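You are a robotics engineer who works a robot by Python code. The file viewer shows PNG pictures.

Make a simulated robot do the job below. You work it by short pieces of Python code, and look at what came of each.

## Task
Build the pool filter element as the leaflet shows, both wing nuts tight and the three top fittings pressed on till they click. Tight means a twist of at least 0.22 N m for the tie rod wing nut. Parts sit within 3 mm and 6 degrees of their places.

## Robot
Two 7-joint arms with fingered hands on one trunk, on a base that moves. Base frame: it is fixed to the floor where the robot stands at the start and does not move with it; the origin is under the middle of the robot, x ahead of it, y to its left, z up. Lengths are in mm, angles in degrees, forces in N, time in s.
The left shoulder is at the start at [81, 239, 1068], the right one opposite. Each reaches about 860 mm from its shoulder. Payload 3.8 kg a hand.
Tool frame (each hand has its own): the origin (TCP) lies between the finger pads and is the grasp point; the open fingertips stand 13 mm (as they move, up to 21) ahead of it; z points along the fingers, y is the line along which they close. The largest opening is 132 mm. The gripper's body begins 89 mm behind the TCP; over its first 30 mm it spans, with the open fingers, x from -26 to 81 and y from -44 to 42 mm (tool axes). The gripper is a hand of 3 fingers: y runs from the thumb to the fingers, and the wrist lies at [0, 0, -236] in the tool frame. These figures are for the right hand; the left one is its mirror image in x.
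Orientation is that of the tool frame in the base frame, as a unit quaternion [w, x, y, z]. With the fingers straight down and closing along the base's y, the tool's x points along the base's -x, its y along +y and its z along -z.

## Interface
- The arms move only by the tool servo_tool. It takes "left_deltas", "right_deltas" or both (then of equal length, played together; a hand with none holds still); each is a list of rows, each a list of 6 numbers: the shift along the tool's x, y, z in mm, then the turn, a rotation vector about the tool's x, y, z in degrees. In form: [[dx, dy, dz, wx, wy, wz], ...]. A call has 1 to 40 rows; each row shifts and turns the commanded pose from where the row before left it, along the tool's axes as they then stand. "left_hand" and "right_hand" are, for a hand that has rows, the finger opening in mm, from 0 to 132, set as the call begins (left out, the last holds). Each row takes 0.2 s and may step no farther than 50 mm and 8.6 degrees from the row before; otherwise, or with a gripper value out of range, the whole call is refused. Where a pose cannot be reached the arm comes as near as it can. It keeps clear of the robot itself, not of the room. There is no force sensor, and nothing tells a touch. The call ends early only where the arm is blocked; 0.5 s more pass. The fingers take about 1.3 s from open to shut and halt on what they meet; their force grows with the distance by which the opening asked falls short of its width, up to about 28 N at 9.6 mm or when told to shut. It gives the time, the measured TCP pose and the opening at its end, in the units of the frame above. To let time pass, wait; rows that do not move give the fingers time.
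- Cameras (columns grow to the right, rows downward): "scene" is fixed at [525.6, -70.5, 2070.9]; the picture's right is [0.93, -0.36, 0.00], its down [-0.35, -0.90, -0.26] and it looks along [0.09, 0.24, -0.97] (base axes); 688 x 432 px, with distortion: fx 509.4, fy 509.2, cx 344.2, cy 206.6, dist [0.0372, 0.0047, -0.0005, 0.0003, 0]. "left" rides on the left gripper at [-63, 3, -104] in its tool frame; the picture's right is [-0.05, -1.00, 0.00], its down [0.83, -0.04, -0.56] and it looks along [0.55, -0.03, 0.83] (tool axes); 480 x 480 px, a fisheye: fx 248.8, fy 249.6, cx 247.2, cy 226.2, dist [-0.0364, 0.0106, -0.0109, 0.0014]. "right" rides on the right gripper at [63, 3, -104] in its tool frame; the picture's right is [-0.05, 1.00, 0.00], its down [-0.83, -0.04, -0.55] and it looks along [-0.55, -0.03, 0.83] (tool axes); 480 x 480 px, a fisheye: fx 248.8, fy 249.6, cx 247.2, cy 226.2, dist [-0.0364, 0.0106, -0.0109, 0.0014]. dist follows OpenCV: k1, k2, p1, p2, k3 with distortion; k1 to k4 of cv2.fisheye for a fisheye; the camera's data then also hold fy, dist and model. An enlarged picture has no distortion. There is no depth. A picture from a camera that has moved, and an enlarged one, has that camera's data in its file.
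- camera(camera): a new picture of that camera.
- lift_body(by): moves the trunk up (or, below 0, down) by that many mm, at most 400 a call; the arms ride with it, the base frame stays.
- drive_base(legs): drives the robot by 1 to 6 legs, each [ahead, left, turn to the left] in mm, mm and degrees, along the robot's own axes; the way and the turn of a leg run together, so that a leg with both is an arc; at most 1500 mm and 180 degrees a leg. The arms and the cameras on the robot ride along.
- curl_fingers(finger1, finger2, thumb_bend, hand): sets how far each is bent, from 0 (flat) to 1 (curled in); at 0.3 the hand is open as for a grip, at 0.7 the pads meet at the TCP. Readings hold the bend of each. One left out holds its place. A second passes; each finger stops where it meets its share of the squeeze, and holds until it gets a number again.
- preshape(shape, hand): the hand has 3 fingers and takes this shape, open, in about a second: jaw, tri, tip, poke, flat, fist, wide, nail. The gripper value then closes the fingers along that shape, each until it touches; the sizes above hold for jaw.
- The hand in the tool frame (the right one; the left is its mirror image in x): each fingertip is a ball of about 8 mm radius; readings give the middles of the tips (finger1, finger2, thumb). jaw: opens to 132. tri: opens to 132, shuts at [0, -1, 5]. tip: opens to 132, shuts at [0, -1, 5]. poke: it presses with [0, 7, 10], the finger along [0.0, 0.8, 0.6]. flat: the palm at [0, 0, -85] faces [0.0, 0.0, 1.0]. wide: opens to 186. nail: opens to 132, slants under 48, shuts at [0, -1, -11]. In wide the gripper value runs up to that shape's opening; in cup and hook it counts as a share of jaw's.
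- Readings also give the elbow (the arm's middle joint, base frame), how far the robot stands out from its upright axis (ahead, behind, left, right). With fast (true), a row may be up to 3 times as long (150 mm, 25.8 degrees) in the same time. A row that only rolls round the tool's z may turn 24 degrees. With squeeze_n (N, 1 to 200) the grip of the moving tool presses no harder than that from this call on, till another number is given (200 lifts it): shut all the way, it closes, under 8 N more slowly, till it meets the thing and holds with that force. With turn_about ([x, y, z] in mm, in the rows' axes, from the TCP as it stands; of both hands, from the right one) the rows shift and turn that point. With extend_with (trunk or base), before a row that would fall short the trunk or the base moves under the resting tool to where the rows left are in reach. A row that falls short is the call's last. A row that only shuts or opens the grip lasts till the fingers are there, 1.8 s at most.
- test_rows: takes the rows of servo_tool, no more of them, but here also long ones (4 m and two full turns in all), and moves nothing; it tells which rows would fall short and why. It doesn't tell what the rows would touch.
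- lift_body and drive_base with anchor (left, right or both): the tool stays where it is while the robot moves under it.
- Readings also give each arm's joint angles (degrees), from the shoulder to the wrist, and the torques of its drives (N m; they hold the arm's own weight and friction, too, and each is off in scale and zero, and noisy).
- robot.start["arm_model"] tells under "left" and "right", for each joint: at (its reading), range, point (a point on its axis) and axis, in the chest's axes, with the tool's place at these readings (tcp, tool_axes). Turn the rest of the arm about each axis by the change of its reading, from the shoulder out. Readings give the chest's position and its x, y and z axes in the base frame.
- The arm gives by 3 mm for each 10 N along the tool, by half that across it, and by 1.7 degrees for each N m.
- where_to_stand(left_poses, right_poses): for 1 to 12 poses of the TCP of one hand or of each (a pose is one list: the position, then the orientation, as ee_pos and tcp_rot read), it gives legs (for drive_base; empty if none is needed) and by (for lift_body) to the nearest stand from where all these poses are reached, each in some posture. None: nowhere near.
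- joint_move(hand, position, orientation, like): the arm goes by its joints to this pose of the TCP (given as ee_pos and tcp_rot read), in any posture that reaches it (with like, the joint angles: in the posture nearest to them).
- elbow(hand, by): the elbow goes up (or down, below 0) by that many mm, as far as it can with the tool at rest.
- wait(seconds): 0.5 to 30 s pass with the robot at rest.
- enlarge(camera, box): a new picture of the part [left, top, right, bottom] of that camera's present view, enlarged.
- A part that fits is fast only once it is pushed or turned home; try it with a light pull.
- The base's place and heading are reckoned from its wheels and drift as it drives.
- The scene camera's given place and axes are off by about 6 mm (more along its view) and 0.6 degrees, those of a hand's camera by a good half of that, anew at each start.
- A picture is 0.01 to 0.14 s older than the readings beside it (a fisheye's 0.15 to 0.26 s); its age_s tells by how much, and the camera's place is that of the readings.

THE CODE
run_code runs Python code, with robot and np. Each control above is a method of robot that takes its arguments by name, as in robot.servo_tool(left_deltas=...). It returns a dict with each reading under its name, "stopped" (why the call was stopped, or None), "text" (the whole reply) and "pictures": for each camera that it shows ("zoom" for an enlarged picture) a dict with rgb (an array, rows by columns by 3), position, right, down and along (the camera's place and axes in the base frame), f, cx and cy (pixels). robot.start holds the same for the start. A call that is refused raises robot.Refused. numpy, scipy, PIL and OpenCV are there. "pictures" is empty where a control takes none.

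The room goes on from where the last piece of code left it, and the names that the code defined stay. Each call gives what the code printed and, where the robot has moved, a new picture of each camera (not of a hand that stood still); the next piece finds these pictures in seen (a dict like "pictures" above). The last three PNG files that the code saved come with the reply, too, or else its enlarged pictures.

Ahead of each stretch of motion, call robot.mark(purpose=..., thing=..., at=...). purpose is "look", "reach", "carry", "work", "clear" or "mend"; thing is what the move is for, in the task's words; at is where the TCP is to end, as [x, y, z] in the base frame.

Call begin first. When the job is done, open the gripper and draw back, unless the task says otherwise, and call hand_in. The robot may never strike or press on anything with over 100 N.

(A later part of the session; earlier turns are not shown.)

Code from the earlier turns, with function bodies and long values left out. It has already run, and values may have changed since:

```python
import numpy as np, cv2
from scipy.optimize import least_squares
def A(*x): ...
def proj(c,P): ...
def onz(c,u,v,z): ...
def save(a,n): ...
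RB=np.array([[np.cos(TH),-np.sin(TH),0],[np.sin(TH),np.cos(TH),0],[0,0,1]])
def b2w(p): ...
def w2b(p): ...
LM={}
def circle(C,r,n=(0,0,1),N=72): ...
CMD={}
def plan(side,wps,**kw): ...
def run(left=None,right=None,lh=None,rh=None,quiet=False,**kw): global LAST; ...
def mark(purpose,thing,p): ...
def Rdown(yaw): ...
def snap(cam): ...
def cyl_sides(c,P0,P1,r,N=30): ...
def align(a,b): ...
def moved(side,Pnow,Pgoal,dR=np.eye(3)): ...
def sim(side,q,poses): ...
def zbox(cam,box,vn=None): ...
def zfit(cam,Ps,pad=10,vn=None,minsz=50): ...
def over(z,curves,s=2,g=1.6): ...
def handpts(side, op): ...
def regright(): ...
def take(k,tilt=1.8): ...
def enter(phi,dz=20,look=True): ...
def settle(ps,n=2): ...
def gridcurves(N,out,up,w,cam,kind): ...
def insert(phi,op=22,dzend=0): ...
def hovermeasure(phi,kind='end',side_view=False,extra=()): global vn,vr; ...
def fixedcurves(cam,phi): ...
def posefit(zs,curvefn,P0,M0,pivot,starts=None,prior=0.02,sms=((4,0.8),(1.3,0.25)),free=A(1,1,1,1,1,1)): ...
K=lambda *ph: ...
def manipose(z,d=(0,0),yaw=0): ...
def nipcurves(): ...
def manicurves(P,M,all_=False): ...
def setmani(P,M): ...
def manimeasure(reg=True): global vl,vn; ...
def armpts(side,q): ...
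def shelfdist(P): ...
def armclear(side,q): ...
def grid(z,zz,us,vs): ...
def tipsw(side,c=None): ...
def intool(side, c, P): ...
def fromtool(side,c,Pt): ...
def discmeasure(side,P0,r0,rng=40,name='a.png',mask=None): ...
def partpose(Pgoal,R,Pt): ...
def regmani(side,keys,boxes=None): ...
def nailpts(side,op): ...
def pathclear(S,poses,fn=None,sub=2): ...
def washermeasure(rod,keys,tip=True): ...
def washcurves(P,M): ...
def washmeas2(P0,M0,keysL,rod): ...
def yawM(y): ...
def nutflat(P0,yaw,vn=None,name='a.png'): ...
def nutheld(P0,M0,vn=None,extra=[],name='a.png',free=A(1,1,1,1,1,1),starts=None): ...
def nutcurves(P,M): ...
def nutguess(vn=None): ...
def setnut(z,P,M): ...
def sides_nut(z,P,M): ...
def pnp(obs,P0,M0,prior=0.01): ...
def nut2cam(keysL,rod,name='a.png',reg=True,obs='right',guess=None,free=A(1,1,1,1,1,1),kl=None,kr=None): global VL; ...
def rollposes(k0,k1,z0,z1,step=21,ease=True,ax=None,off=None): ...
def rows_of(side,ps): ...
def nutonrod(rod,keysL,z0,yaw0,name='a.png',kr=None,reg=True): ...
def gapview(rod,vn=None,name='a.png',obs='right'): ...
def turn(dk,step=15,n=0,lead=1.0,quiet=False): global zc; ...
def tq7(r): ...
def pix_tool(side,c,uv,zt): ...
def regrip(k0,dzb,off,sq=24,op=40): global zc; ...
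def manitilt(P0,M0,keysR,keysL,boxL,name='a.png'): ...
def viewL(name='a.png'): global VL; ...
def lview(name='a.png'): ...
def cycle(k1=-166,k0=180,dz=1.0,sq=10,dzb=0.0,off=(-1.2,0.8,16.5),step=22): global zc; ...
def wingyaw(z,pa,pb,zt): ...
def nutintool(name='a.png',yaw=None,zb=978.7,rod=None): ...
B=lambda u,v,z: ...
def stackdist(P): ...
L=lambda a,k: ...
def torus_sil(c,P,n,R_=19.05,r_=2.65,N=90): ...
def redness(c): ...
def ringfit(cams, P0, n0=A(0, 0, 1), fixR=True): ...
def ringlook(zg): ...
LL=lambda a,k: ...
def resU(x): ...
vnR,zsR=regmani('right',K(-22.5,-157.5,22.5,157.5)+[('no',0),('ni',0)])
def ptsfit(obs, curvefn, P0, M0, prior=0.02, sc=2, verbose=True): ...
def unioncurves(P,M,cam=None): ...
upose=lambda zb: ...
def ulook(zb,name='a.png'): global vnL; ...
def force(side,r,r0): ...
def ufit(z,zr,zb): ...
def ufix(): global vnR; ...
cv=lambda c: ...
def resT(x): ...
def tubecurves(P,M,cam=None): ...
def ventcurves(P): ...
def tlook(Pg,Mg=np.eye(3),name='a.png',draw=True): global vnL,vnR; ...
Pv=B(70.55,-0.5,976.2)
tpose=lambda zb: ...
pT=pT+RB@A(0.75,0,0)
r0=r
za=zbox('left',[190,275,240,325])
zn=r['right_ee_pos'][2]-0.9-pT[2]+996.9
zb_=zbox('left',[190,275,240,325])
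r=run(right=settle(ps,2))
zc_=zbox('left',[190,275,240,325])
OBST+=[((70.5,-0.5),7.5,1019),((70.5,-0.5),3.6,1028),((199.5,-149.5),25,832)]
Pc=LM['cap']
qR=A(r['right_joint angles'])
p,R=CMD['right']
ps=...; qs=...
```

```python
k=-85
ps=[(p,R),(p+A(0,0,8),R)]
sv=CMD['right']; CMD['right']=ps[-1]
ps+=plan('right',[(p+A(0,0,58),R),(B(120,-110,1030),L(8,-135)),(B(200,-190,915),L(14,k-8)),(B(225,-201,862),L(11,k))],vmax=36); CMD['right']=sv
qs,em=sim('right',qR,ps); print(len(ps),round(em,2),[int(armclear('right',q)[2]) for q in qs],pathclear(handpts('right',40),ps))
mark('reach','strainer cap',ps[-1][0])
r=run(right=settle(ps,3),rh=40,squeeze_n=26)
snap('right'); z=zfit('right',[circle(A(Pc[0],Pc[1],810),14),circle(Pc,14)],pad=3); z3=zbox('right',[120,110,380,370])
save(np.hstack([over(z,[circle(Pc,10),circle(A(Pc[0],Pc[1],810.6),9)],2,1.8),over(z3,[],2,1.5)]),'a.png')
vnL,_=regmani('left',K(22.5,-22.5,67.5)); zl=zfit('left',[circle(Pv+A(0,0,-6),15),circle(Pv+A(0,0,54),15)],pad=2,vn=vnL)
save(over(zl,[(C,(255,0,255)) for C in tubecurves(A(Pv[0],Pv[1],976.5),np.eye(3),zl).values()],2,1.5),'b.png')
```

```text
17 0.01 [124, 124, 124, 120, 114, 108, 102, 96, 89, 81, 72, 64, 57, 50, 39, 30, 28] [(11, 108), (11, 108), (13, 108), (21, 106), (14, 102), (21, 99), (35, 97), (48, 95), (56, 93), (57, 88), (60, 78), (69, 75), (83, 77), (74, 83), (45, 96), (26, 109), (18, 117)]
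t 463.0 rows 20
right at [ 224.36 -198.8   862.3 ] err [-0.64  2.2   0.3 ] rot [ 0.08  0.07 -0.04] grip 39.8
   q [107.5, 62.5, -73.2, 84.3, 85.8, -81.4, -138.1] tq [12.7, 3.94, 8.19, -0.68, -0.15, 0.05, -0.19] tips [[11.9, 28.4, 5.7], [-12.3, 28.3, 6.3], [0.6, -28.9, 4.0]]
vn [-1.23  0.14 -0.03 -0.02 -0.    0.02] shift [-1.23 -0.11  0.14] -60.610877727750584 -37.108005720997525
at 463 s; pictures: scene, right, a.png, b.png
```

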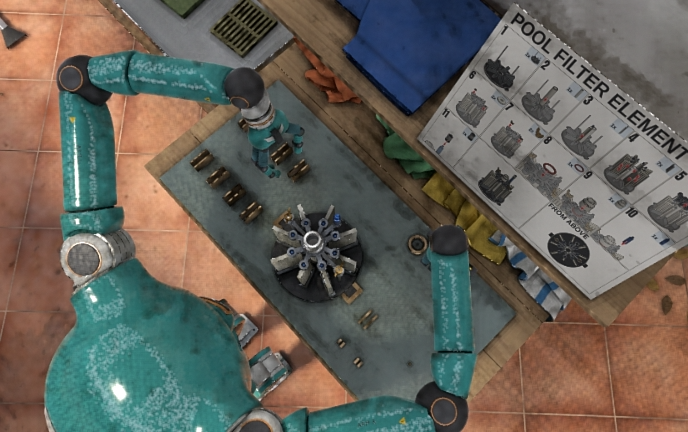

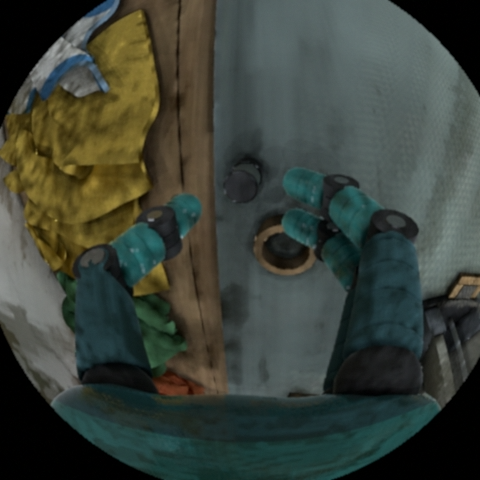

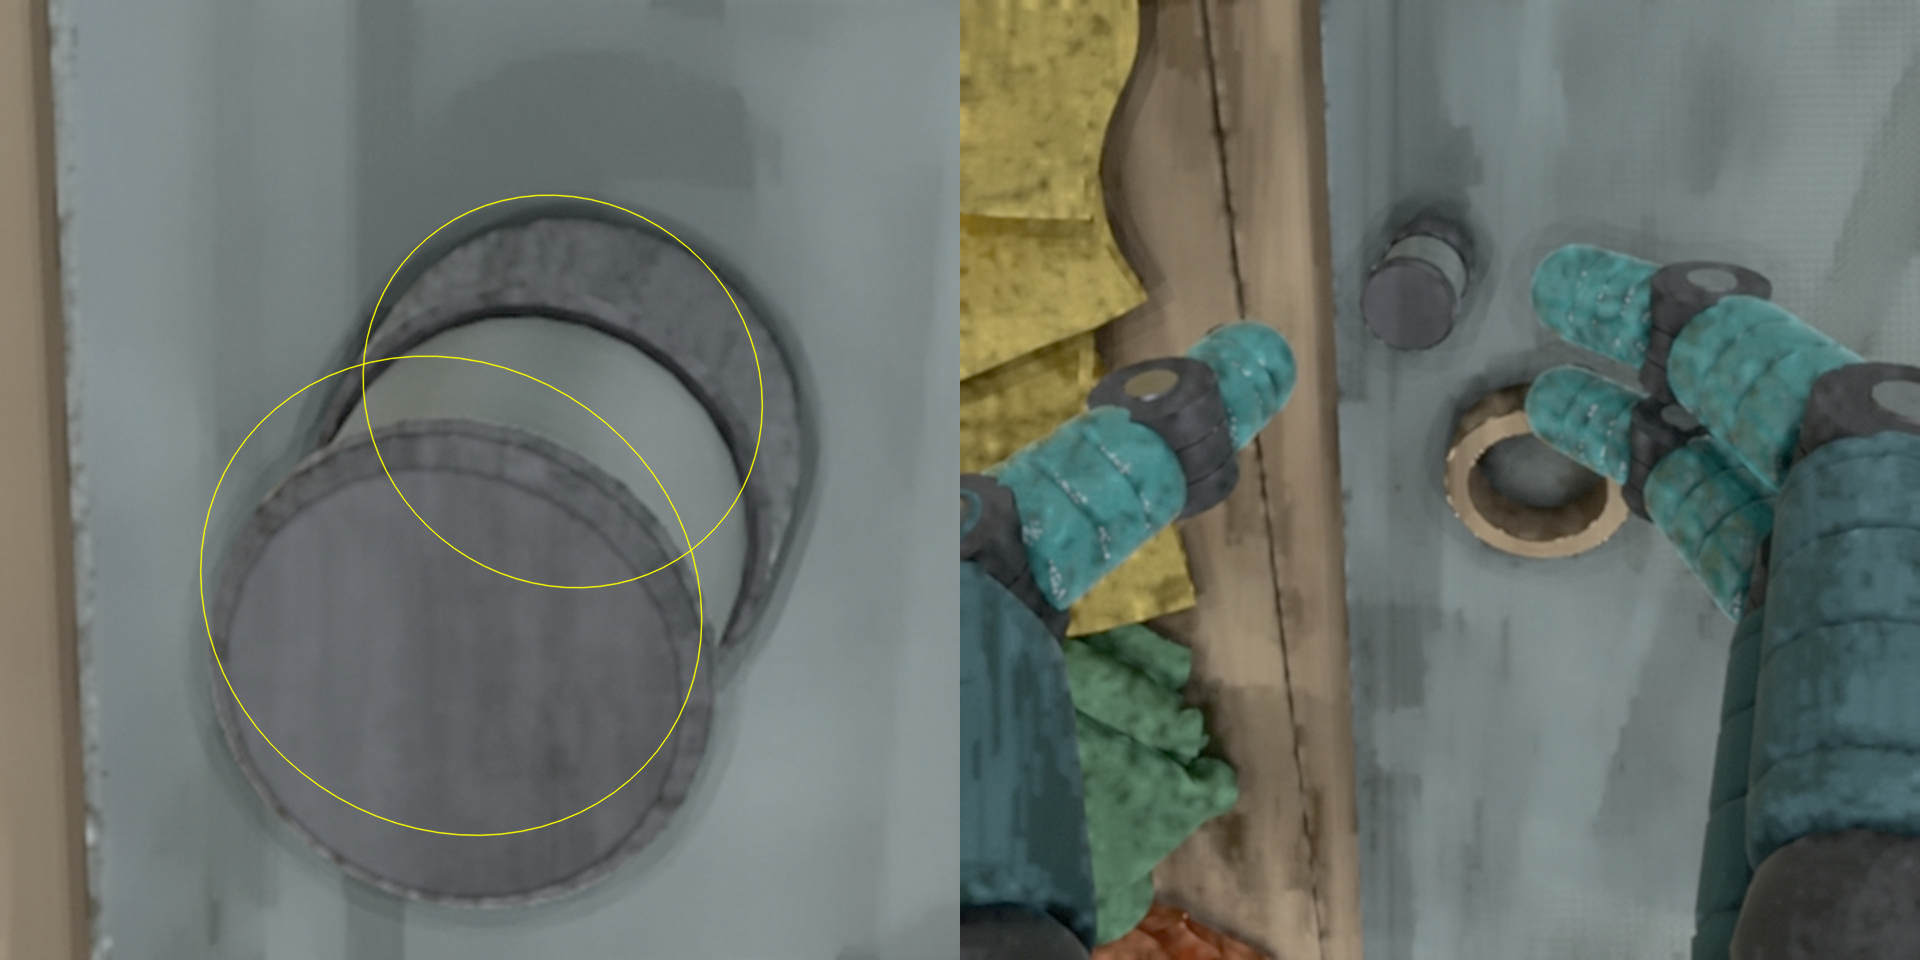

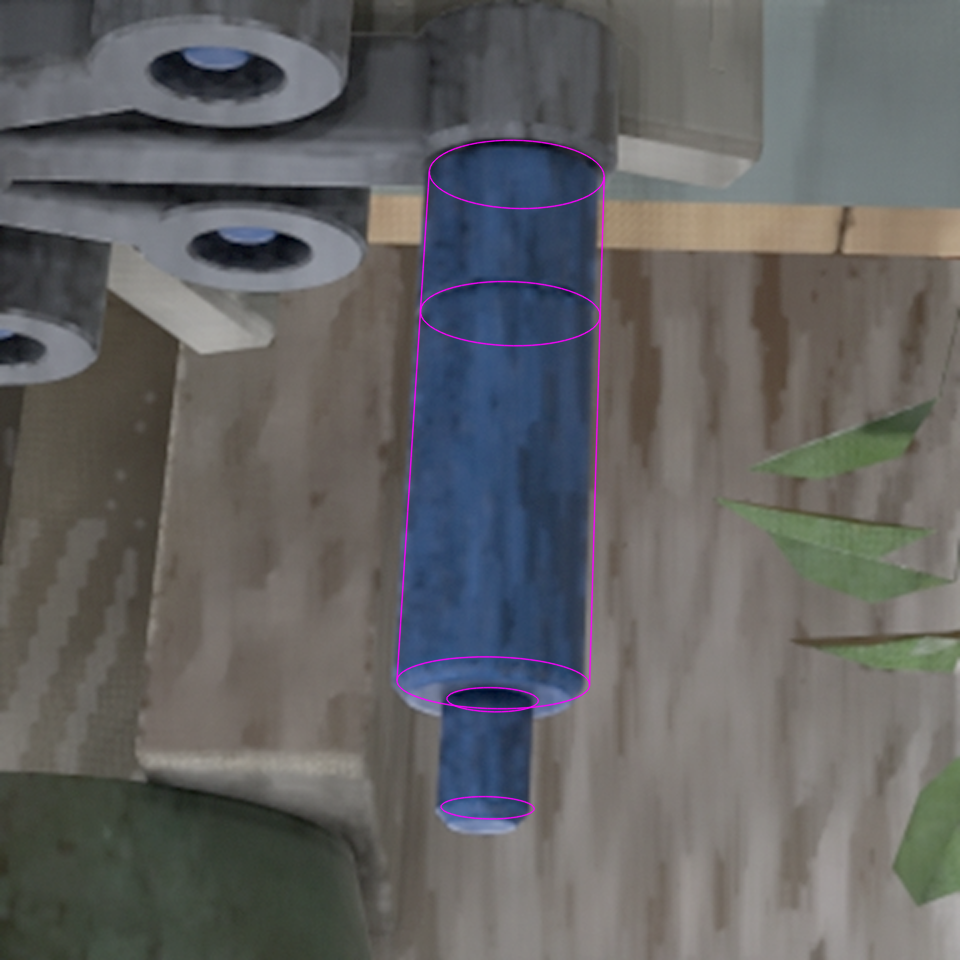

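```python
obsC={'b':[(560,217),(450,255),(370,340),(680,247),(770,330),(802,430)],'mb':[(520,317),(400,365),(660,365),(740,480)],
'r':[(450,420),(300,465),(215,620),(250,785),(470,905),(680,810),(716,690),(620,485)],'t':[(440,467),(230,640),(480,893),(682,700)]}
def resC(x):
    c=b2w(A(x[0],x[1],0)); rb,rm,z1,rr,zr_,rt,zt=x[2:9]; out=[]
    for k,(rr_,zz) in {'b':(rb,810.6),'mb':(rm,z1),'r':(rr,zr_),'t':(rt,zt)}.items():
        for u,v in obsC[k]:
            P=onz(z,u/2,v/2,zz); out.append(np.hypot(*(P-c)[:2])-rr_)
    return np.r_[out,0.3*(rb-rr),0.1*(zt-zr_-1)]
s=least_squares(resC,A(232,-201,10,9,819,10,833,9,834)); print(s.x.round(2),np.abs(s.fun).max().round(2))
Cb=b2w(A(s.x[0],s.x[1],810.6)); print(intool('right',z,Cb))
```

```text
[ 231.14 -198.93   10.19    8.76  819.21   10.18  835.15    8.94  836.43] 0.25
[ 0.08  2.87 50.2 ]
at 463 s; pictures: none, as the robot has not moved
```

```python
Rg=L(0.5,-85)
g=partpose(A(Cb[0],Cb[1],830.2)-RB@A(-0.3,1.6,0),Rg,A(0.1,2.1,0))
ps=plan('right',[(g[0]+A(0,0,14)+RB@A(-1,0,0),L(4,-85)),g],vmax=12)
qs,em=sim('right',A(r['right_joint angles']),ps); print(len(ps),[int(armclear('right',q)[2]) for q in qs],pathclear(handpts('right',34),ps))
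mark('reach','strainer cap',g[0])
r=run(right=settle(ps,3),rh=32)
def capcurves(P,M,cam=None):
    up=M[:,2]; C={}
    C['b']=circle(P,10.1,up,60); C['c']=circle(P+up*8.6,10.1,up,60); C['mb']=circle(P+up*8.6,8.8,up,60); C['r']=circle(P+up*24.5,10.1,up,60); C['t']=circle(P+up*25.7,8.9,up,60)
    if cam is not None:
        C['s0'],C['s1']=cyl_sides(cam,P,P+up*8.6,10.1)
    return C
snap('right'); z=zbox('right',[195,155,295,255])
save(over(z,[(C,(255,0,255)) for C in capcurves(fromtool('right',z,(0.1,2.1,19.6)),np.eye(3),z).values()],2,1.6),'a.png')
print(intool('right',z,Cb))
```

```text
4 [19, 11, 14, 16] [(15, 118), (10, 123), (8, 132), (8, 136)]
t 464.5 rows 7
right at [ 233.54 -199.85  830.  ] err [ 0.02  0.4  -0.22] rot [ 0.14  0.32 -0.1 ] grip 32.2
   q [106.9, 53.4, -73.8, 65.9, 91.4, -87.4, -148.6] tq [13.57, 4.41, 7.36, -0.75, -0.07, -0.01, -0.19] tips [[11.9, 22.0, 3.8], [-12.5, 23.1, 5.2], [-0.4, -24.9, 3.5]]
[ 1.16  2.83 19.09]
at 465 s; pictures: scene, right, a.png
```

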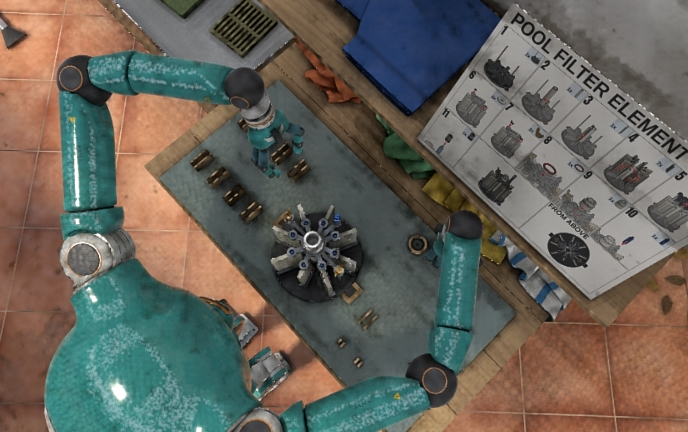

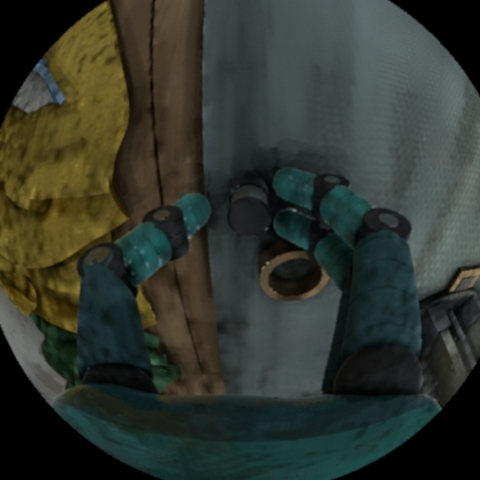

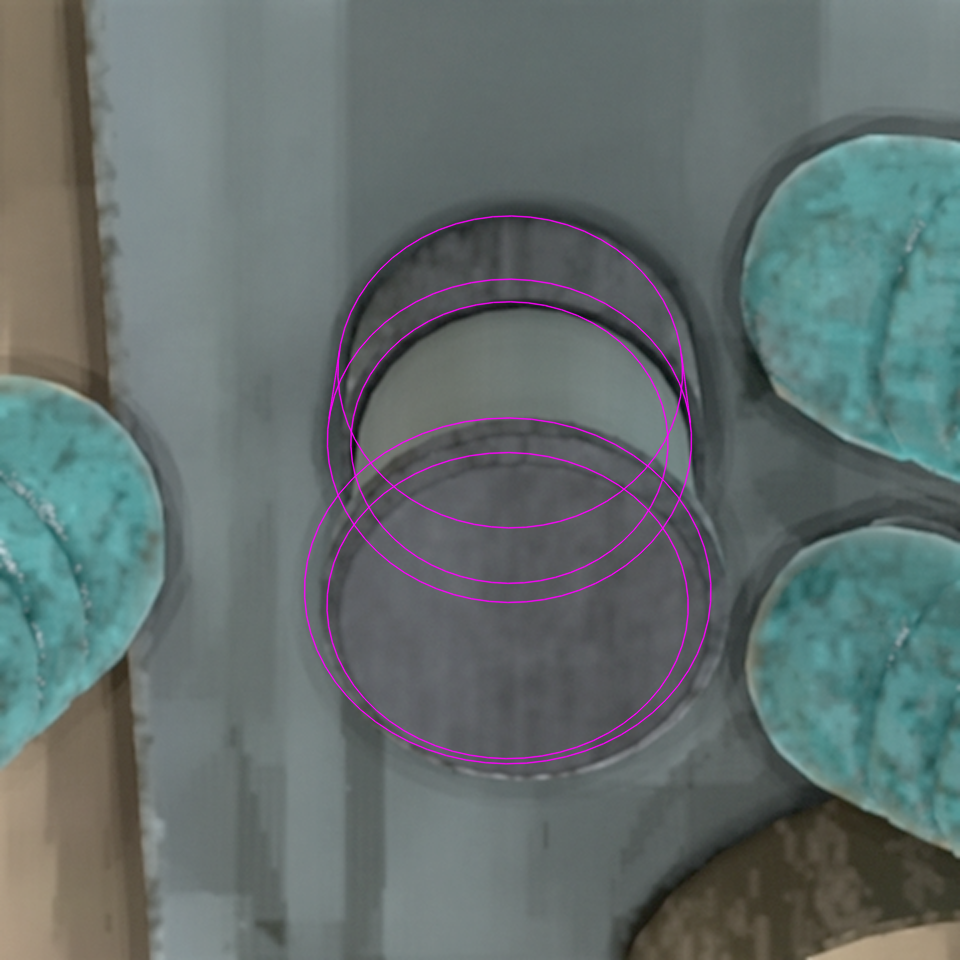

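```python
p,R=CMD['right']; p=p+R@A(0,0.7,0)
mark('reach','strainer cap',p)
r=run(right=[(p,R)]*5,rh=0,squeeze_n=7)
snap('right'); z=zbox('right',[195,155,295,255])
save(over(z,[(C,(255,0,255)) for C in capcurves(fromtool('right',z,(0.0,2.1,19.2)),np.eye(3),z).values()],2,1.6),'a.png')
PtC=A(0,2.1,19.2); Rc_=Rdown(-90); Ppin=B(70.25,-0.5,1027.8)
goal=partpose(Ppin+A(0,0,6),Rc_,PtC)
ps=[(p+A(0,0,5),L(2.5,-85)),(p+A(0,0,15)+RB@A(-2,0,0),L(7,-85)),(p+A(0,0,34)+RB@A(-9,0,0),L(12,-85))]
sv=CMD['right']; CMD['right']=ps[-1]
ps+=plan('right',[(B(185,-185,925),L(14,-86)),(B(110,-95,1065),L(5,-88)),(goal[0]+A(0,0,16)+RB@A(3,-8,0),Rc_),goal],vmax=38); CMD['right']=sv
S=np.vstack([handpts('right',12),[[0,2,z_,10.2] for z_ in (0,9)]])
qs,em=sim('right',A(r['right_joint angles']),ps); print(len(ps),em,qs[-1].round(),[int(armclear('right',q)[2]) for q in qs],pathclear(S,ps))
```

```text
t 466.7 rows 5
right at [ 232.34 -198.82  829.3 ] err [-0.49  1.49 -0.91] rot [ 0.14  0.32 -0.2 ] grip 8.1
   q [106.9, 53.6, -73.8, 66.3, 91.4, -87.4, -148.4] tq [13.9, 3.72, 8.07, -0.53, -0.02, -0.11, -0.21] tips [[12.4, 12.4, 4.9], [-12.0, 10.6, 4.5], [0.0, -14.9, 3.8]]
14 0.012541790640135378 [ 132.   44.  -67.   87.  109. -106. -104.] [14, 18, 30, 36, 52, 60, 65, 71, 79, 90, 103, 114, 121, 124] [(10, 132), (12, 126), (22, 117), (33, 109), (61, 99), (90, 83), (82, 74), (74, 74), (74, 83), (82, 86), (54, 97), (30, 109), (17, 119), (6, 124)]
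at 467 s; pictures: scene, right, a.png
```

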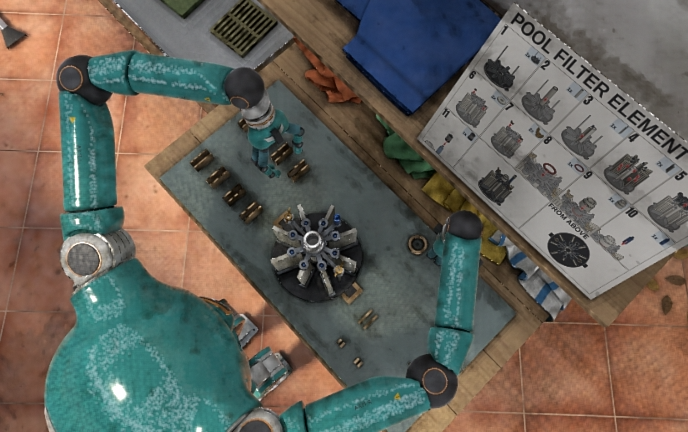

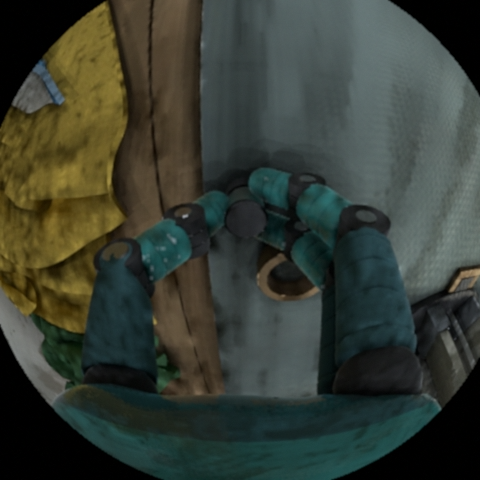

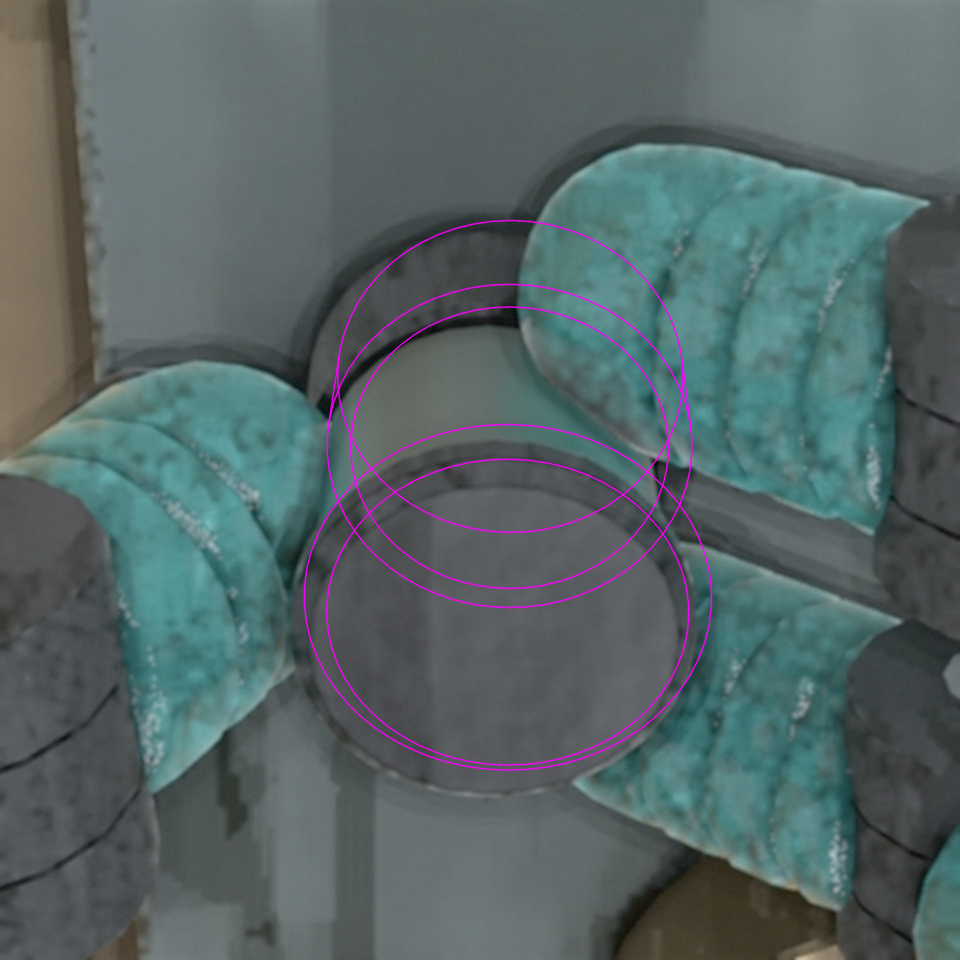

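```python
mark('carry','strainer cap',goal[0])
r=run(right=settle(ps,3))
TB=B(70.25,-0.5,976.5)
def clook(Pg,Mg=np.eye(3),name='a.png'):
    global vnR,vnL
    vnR,_=regmani('right',K(-22.5,-67.5,-112.5)); vnL,_=regmani('left',K(22.5,-22.5,67.5))
    z=zbox('right',[190,135,300,245],vn=vnR); zl=zfit('left',[circle(TB+A(0,0,34),15),circle(Pg+A(0,0,28),15)],pad=2,vn=vnL,minsz=50)
    save(np.hstack([over(c,list(tubecurves(TB,np.eye(3),c).values())+[(C,(255,0,255)) for C in capcurves(Pg,Mg,c).values()],2,1.7 if c is z else 1.5) for c in (z,zl)]),name); return z,zl
z,zl=clook(Ppin+A(0,0,6))
```

```text
t 470.2 rows 17
right at [  72.88   -0.03 1054.1 ] err [0.53 0.47 1.1 ] rot [-0.1  -0.06  0.1 ] grip 8.2
   q [133.9, 44.7, -70.4, 86.6, 110.9, -103.2, -104.8] tq [12.25, 2.78, 8.25, -1.7, 0.04, -0.1, -0.27] tips [[12.4, 12.4, 4.9], [-12.0, 10.6, 4.5], [0.0, -14.9, 3.8]]
vn [-0.29 -1.33 -0.35  0.06  0.   -0.04] shift [ 0.22 -1.32 -0.45] -16.24798395720663 -8.515715340217868
vn [-1.15  0.08  0.12 -0.01 -0.    0.02] shift [-1.15 -0.19 -0.  ] -53.028887703904395 -36.00194984476837
at 470 s; pictures: scene, right, a.png
```

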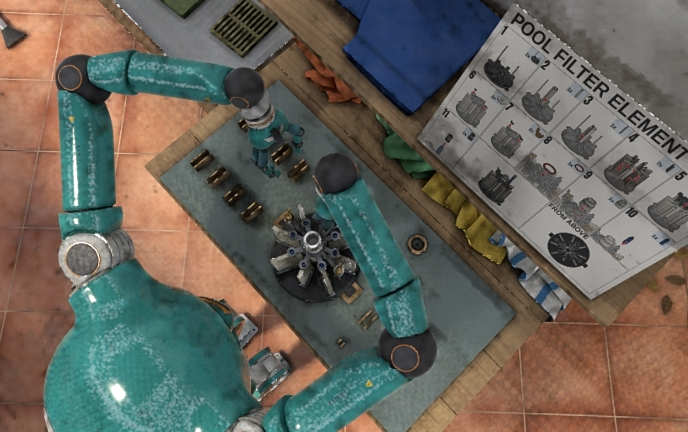

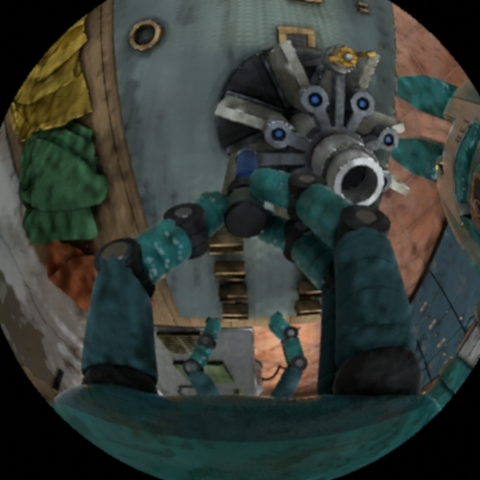

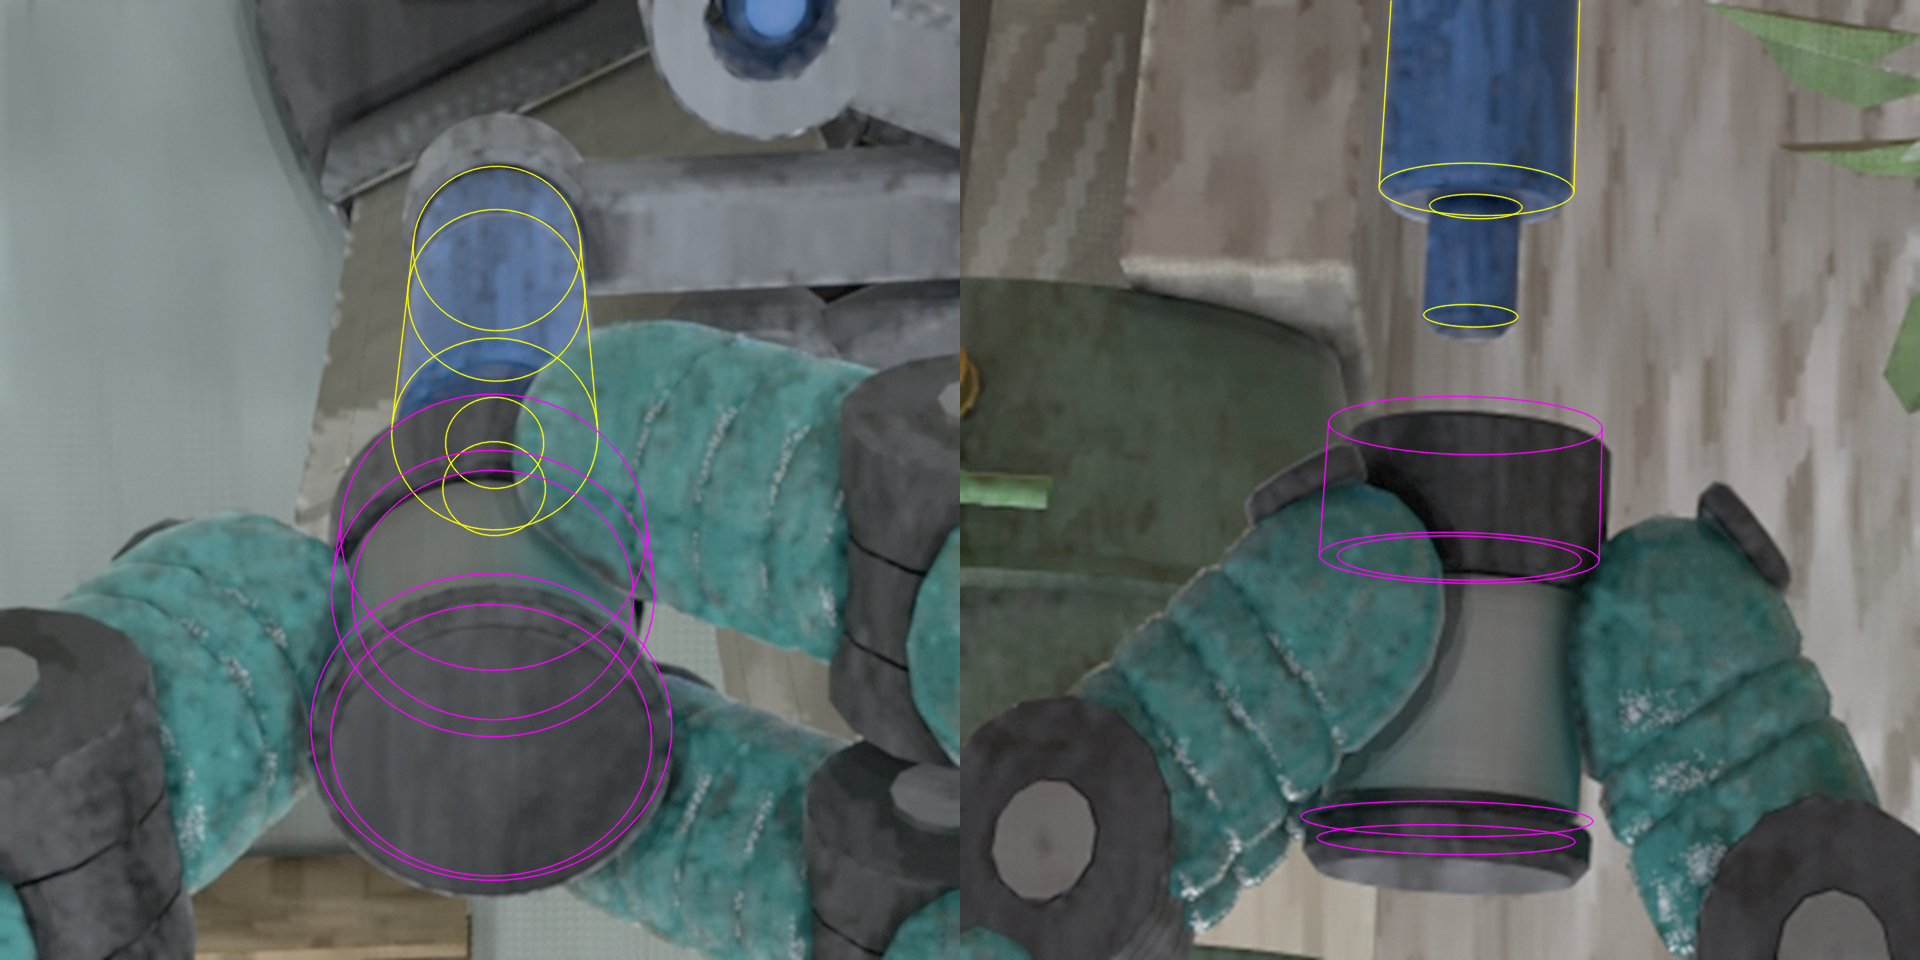

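```python
CD=dict(rb=10.1,hc=10.0,hr0=23.5,hr=26.0,ht=27.2,rm=8.8,rt=8.9)
def capcurves(P,M,cam=None):
    up=M[:,2]; C={}; d=CD
    C['b']=circle(P,d['rb'],up,90); C['c']=circle(P+up*d['hc'],d['rb'],up,90); C['mb']=circle(P+up*d['hc'],d['rm'],up,90); C['r0']=circle(P+up*d['hr0'],d['rb'],up,90); C['r']=circle(P+up*d['hr'],d['rb'],up,90); C['t']=circle(P+up*d['ht'],d['rt'],up,90)
    if cam is not None:
        C['s0'],C['s1']=cyl_sides(cam,P,P+up*d['hr'],d['rb'])
    return C
PC=Ppin+A(0,0,7); MC=np.eye(3)
Cc=capcurves(PC,MC,zl); kl,kr=('s0','s1') if proj(zl,Cc['s0'])[0,0]<proj(zl,Cc['s1'])[0,0] else ('s1','s0')
obs=[(zl,'b',[(510,411),(420,422),(610,430)]),(zl,kr,[(651,460),(646,540),(630,850)]),(zl,kl,[(342,835)]),(zl,'t',[(480,893)]),(zl,'r',[(480,843)]),
(z,'b',[(480,393),(400,420),(345,480),(332,530)]),(z,'mb',[(490,481),(420,500),(370,550)]),(z,'r',[(380,620),(315,730),(400,873),(500,895),(620,850),(672,745)]),(z,'t',[(490,623),(335,740),(500,888),(652,745)])]
PC,MC=ptsfit(obs,capcurves,PC,MC)
print(w2b(PC),(RB.T@MC[:,2]*57.3).round(1),intool('right',z,PC))
save(np.hstack([over(c,[(C,(255,0,255)) for C in capcurves(PC,MC,c).values()],2,1.7 if c is z else 1.5) for c in (z,zl)]),'a.png')
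```

```text
res [ 0  8  6  5  3  0  4  1 -1 -2  1  1  0  0  4  8  0  7  6  4  3  3  4  6  6  3]
[  70.68   -0.77 1034.69] [-1.2 -0.2 57.3] [-0.19  0.73 18.22]
at 470 s; pictures: a.png
```

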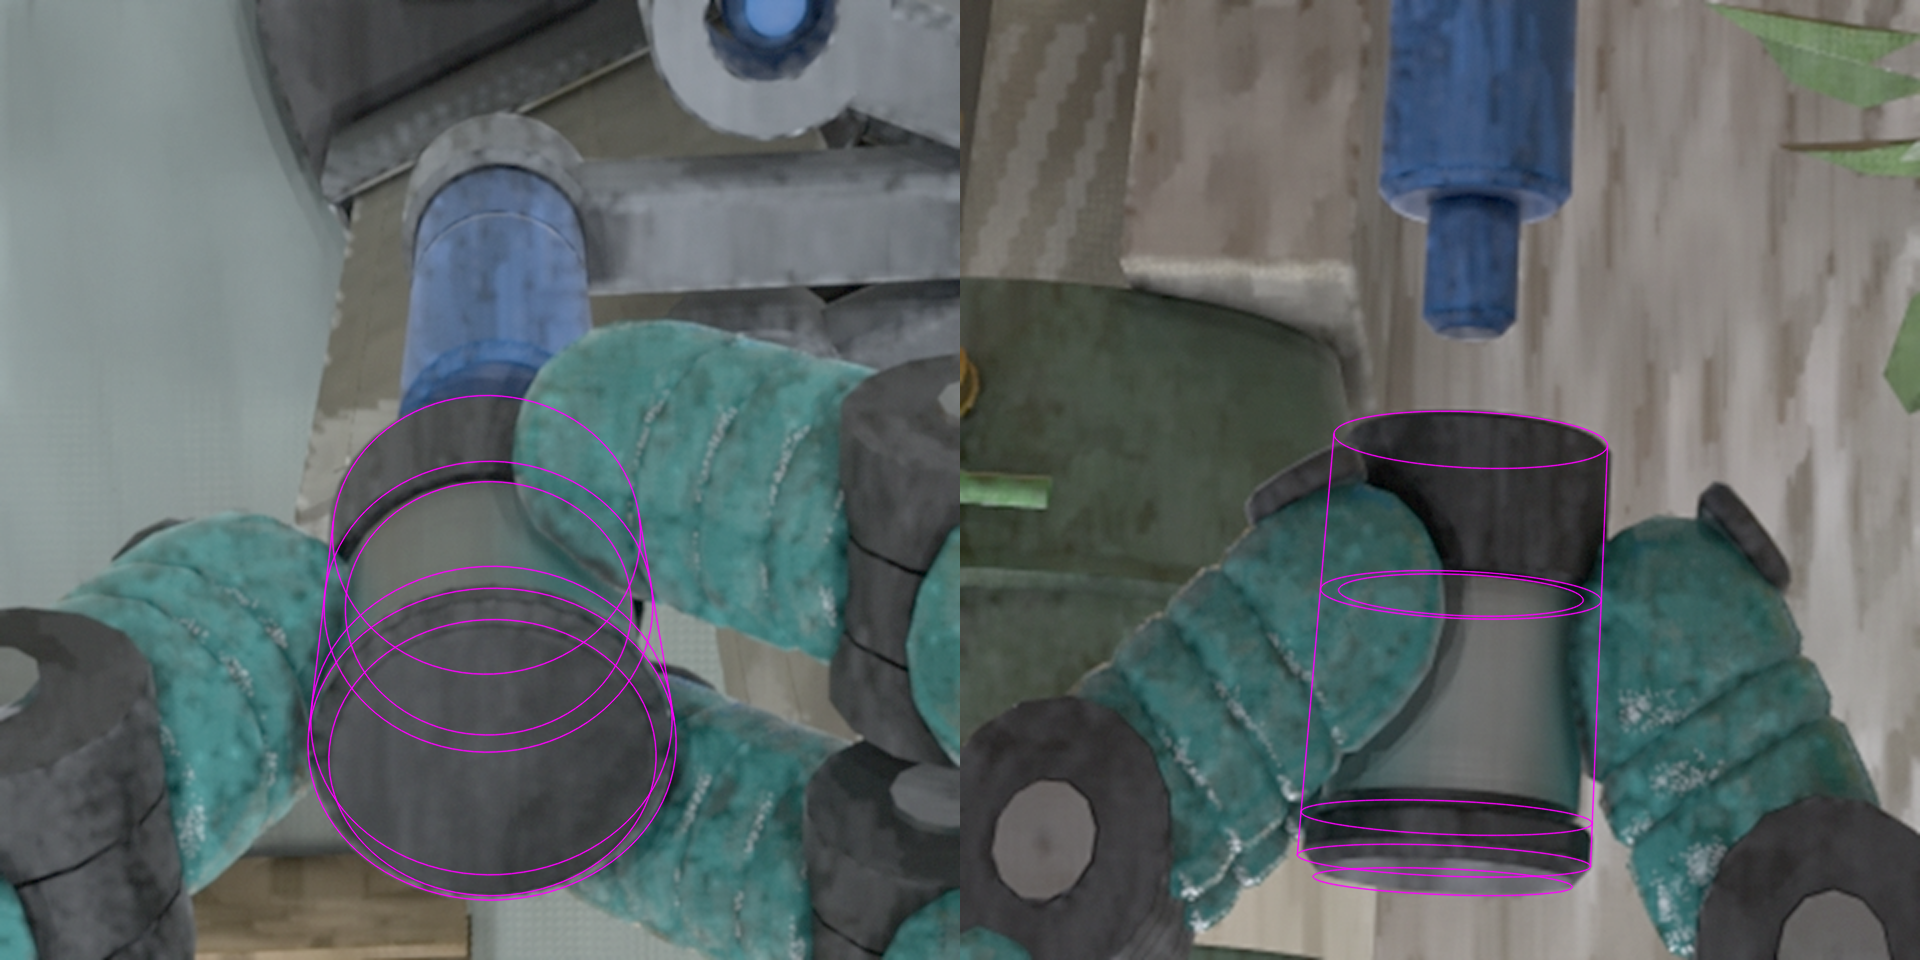

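```python
pC,RC=moved('right',PC,B(70.25,-0.5,1034.7),align(MC[:,2],A(0,0,1)))
cpose=lambda zb:(pC+A(0,0,zb-1034.7),RC)
ps=[cpose(z_) for z_ in (1032.5,1030,1028,1026,1023.5)]
mark('carry','strainer cap',ps[-1][0])
r=run(right=settle(ps,2)); r0=r
z,zl=clook(B(70.25,-0.5,1023.5))
```

```text
t 471.7 rows 7
right at [  73.83    0.45 1041.2 ] err [ 1.54  0.6  -0.57] rot [ 0.03 -0.05 -0.  ] grip 8.2
   q [132.5, 44.4, -70.6, 86.8, 110.8, -102.7, -104.8] tq [12.36, 2.96, 7.49, -2.12, -0.14, -0.1, -0.27] tips [[12.4, 12.4, 4.9], [-12.0, 10.6, 4.5], [0.0, -14.9, 3.8]]
vn [ 0.28 -1.28  0.1   0.04  0.03 -0.01] shift [-0.34 -1.   -0.78] -15.538109299009754 -9.892062189349128
vn [-0.97  0.22  0.17  0.02 -0.03  0.03] shift [-0.96 -0.31  0.07] -52.339962385579625 -36.893649666745674
at 472 s; pictures: scene, right, a.png
```

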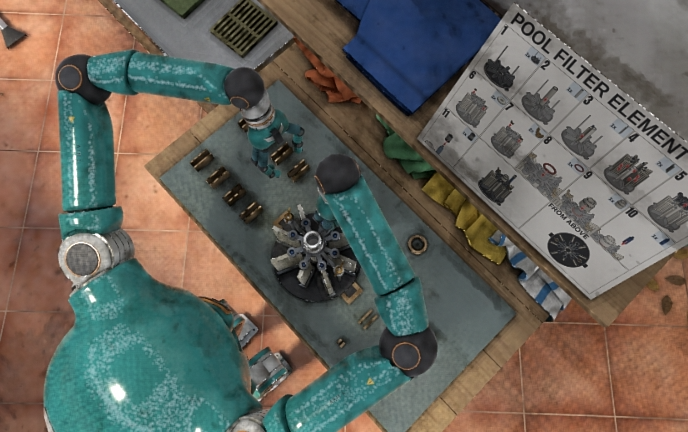

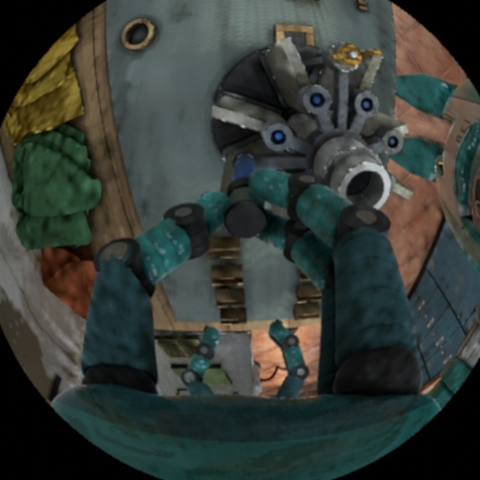

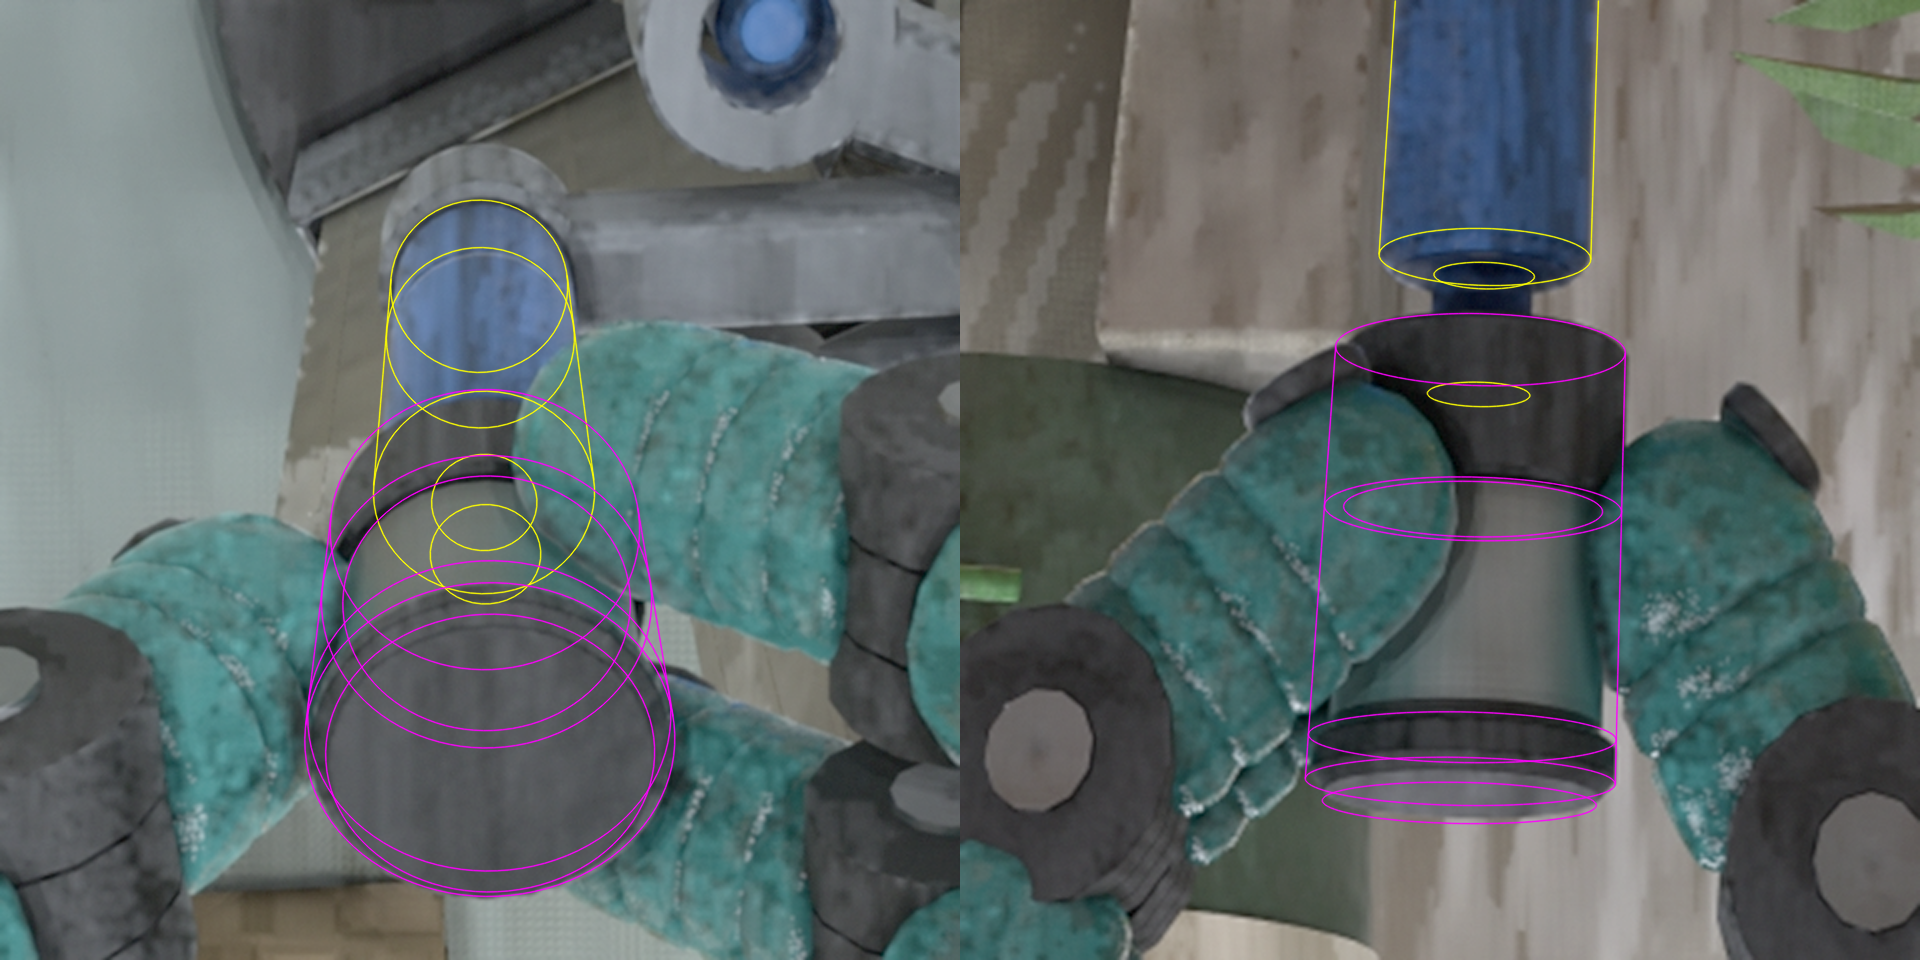

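```python
ps=[cpose(z_) for z_ in (1021.5,1019.5,1017.5,1015.5,1014,1013)]
mark('work','strainer cap',ps[-1][0])
r=run(right=settle(ps,2),rh=0,squeeze_n=13); print(force('right',r,r0))
z,zl=clook(B(70.25,-0.5,1018.7))
snap('left'); BX=[205,280,265,340+15]; za=zbox('left',[193,285,273,365])
```

```text
t 473.4 rows 8
right at [  71.98    2.28 1037.3 ] err [-0.3   2.44  6.03] rot [ 0.31 -0.27  0.09] grip 7.6
   q [131.9, 44.5, -70.5, 87.6, 110.3, -102.1, -104.4] tq [9.39, 1.39, 4.58, -1.1, 0.13, 0.06, -0.26] tips [[12.4, 12.4, 4.9], [-12.0, 9.4, 5.1], [-0.4, -12.7, 4.3]]
[-0.99  0.33 -8.15]
vn [-0.51 -2.25 -0.91  0.09 -0.03  0.02] shift [ 0.38 -2.39 -0.51] -14.37153426996694 -7.715935175213204
vn [-1.09  0.21 -0.    0.   -0.03  0.01] shift [-1.09 -0.17  0.17] -51.381432370298235 -33.65283253380066
at 473 s; pictures: scene, right, a.png
```

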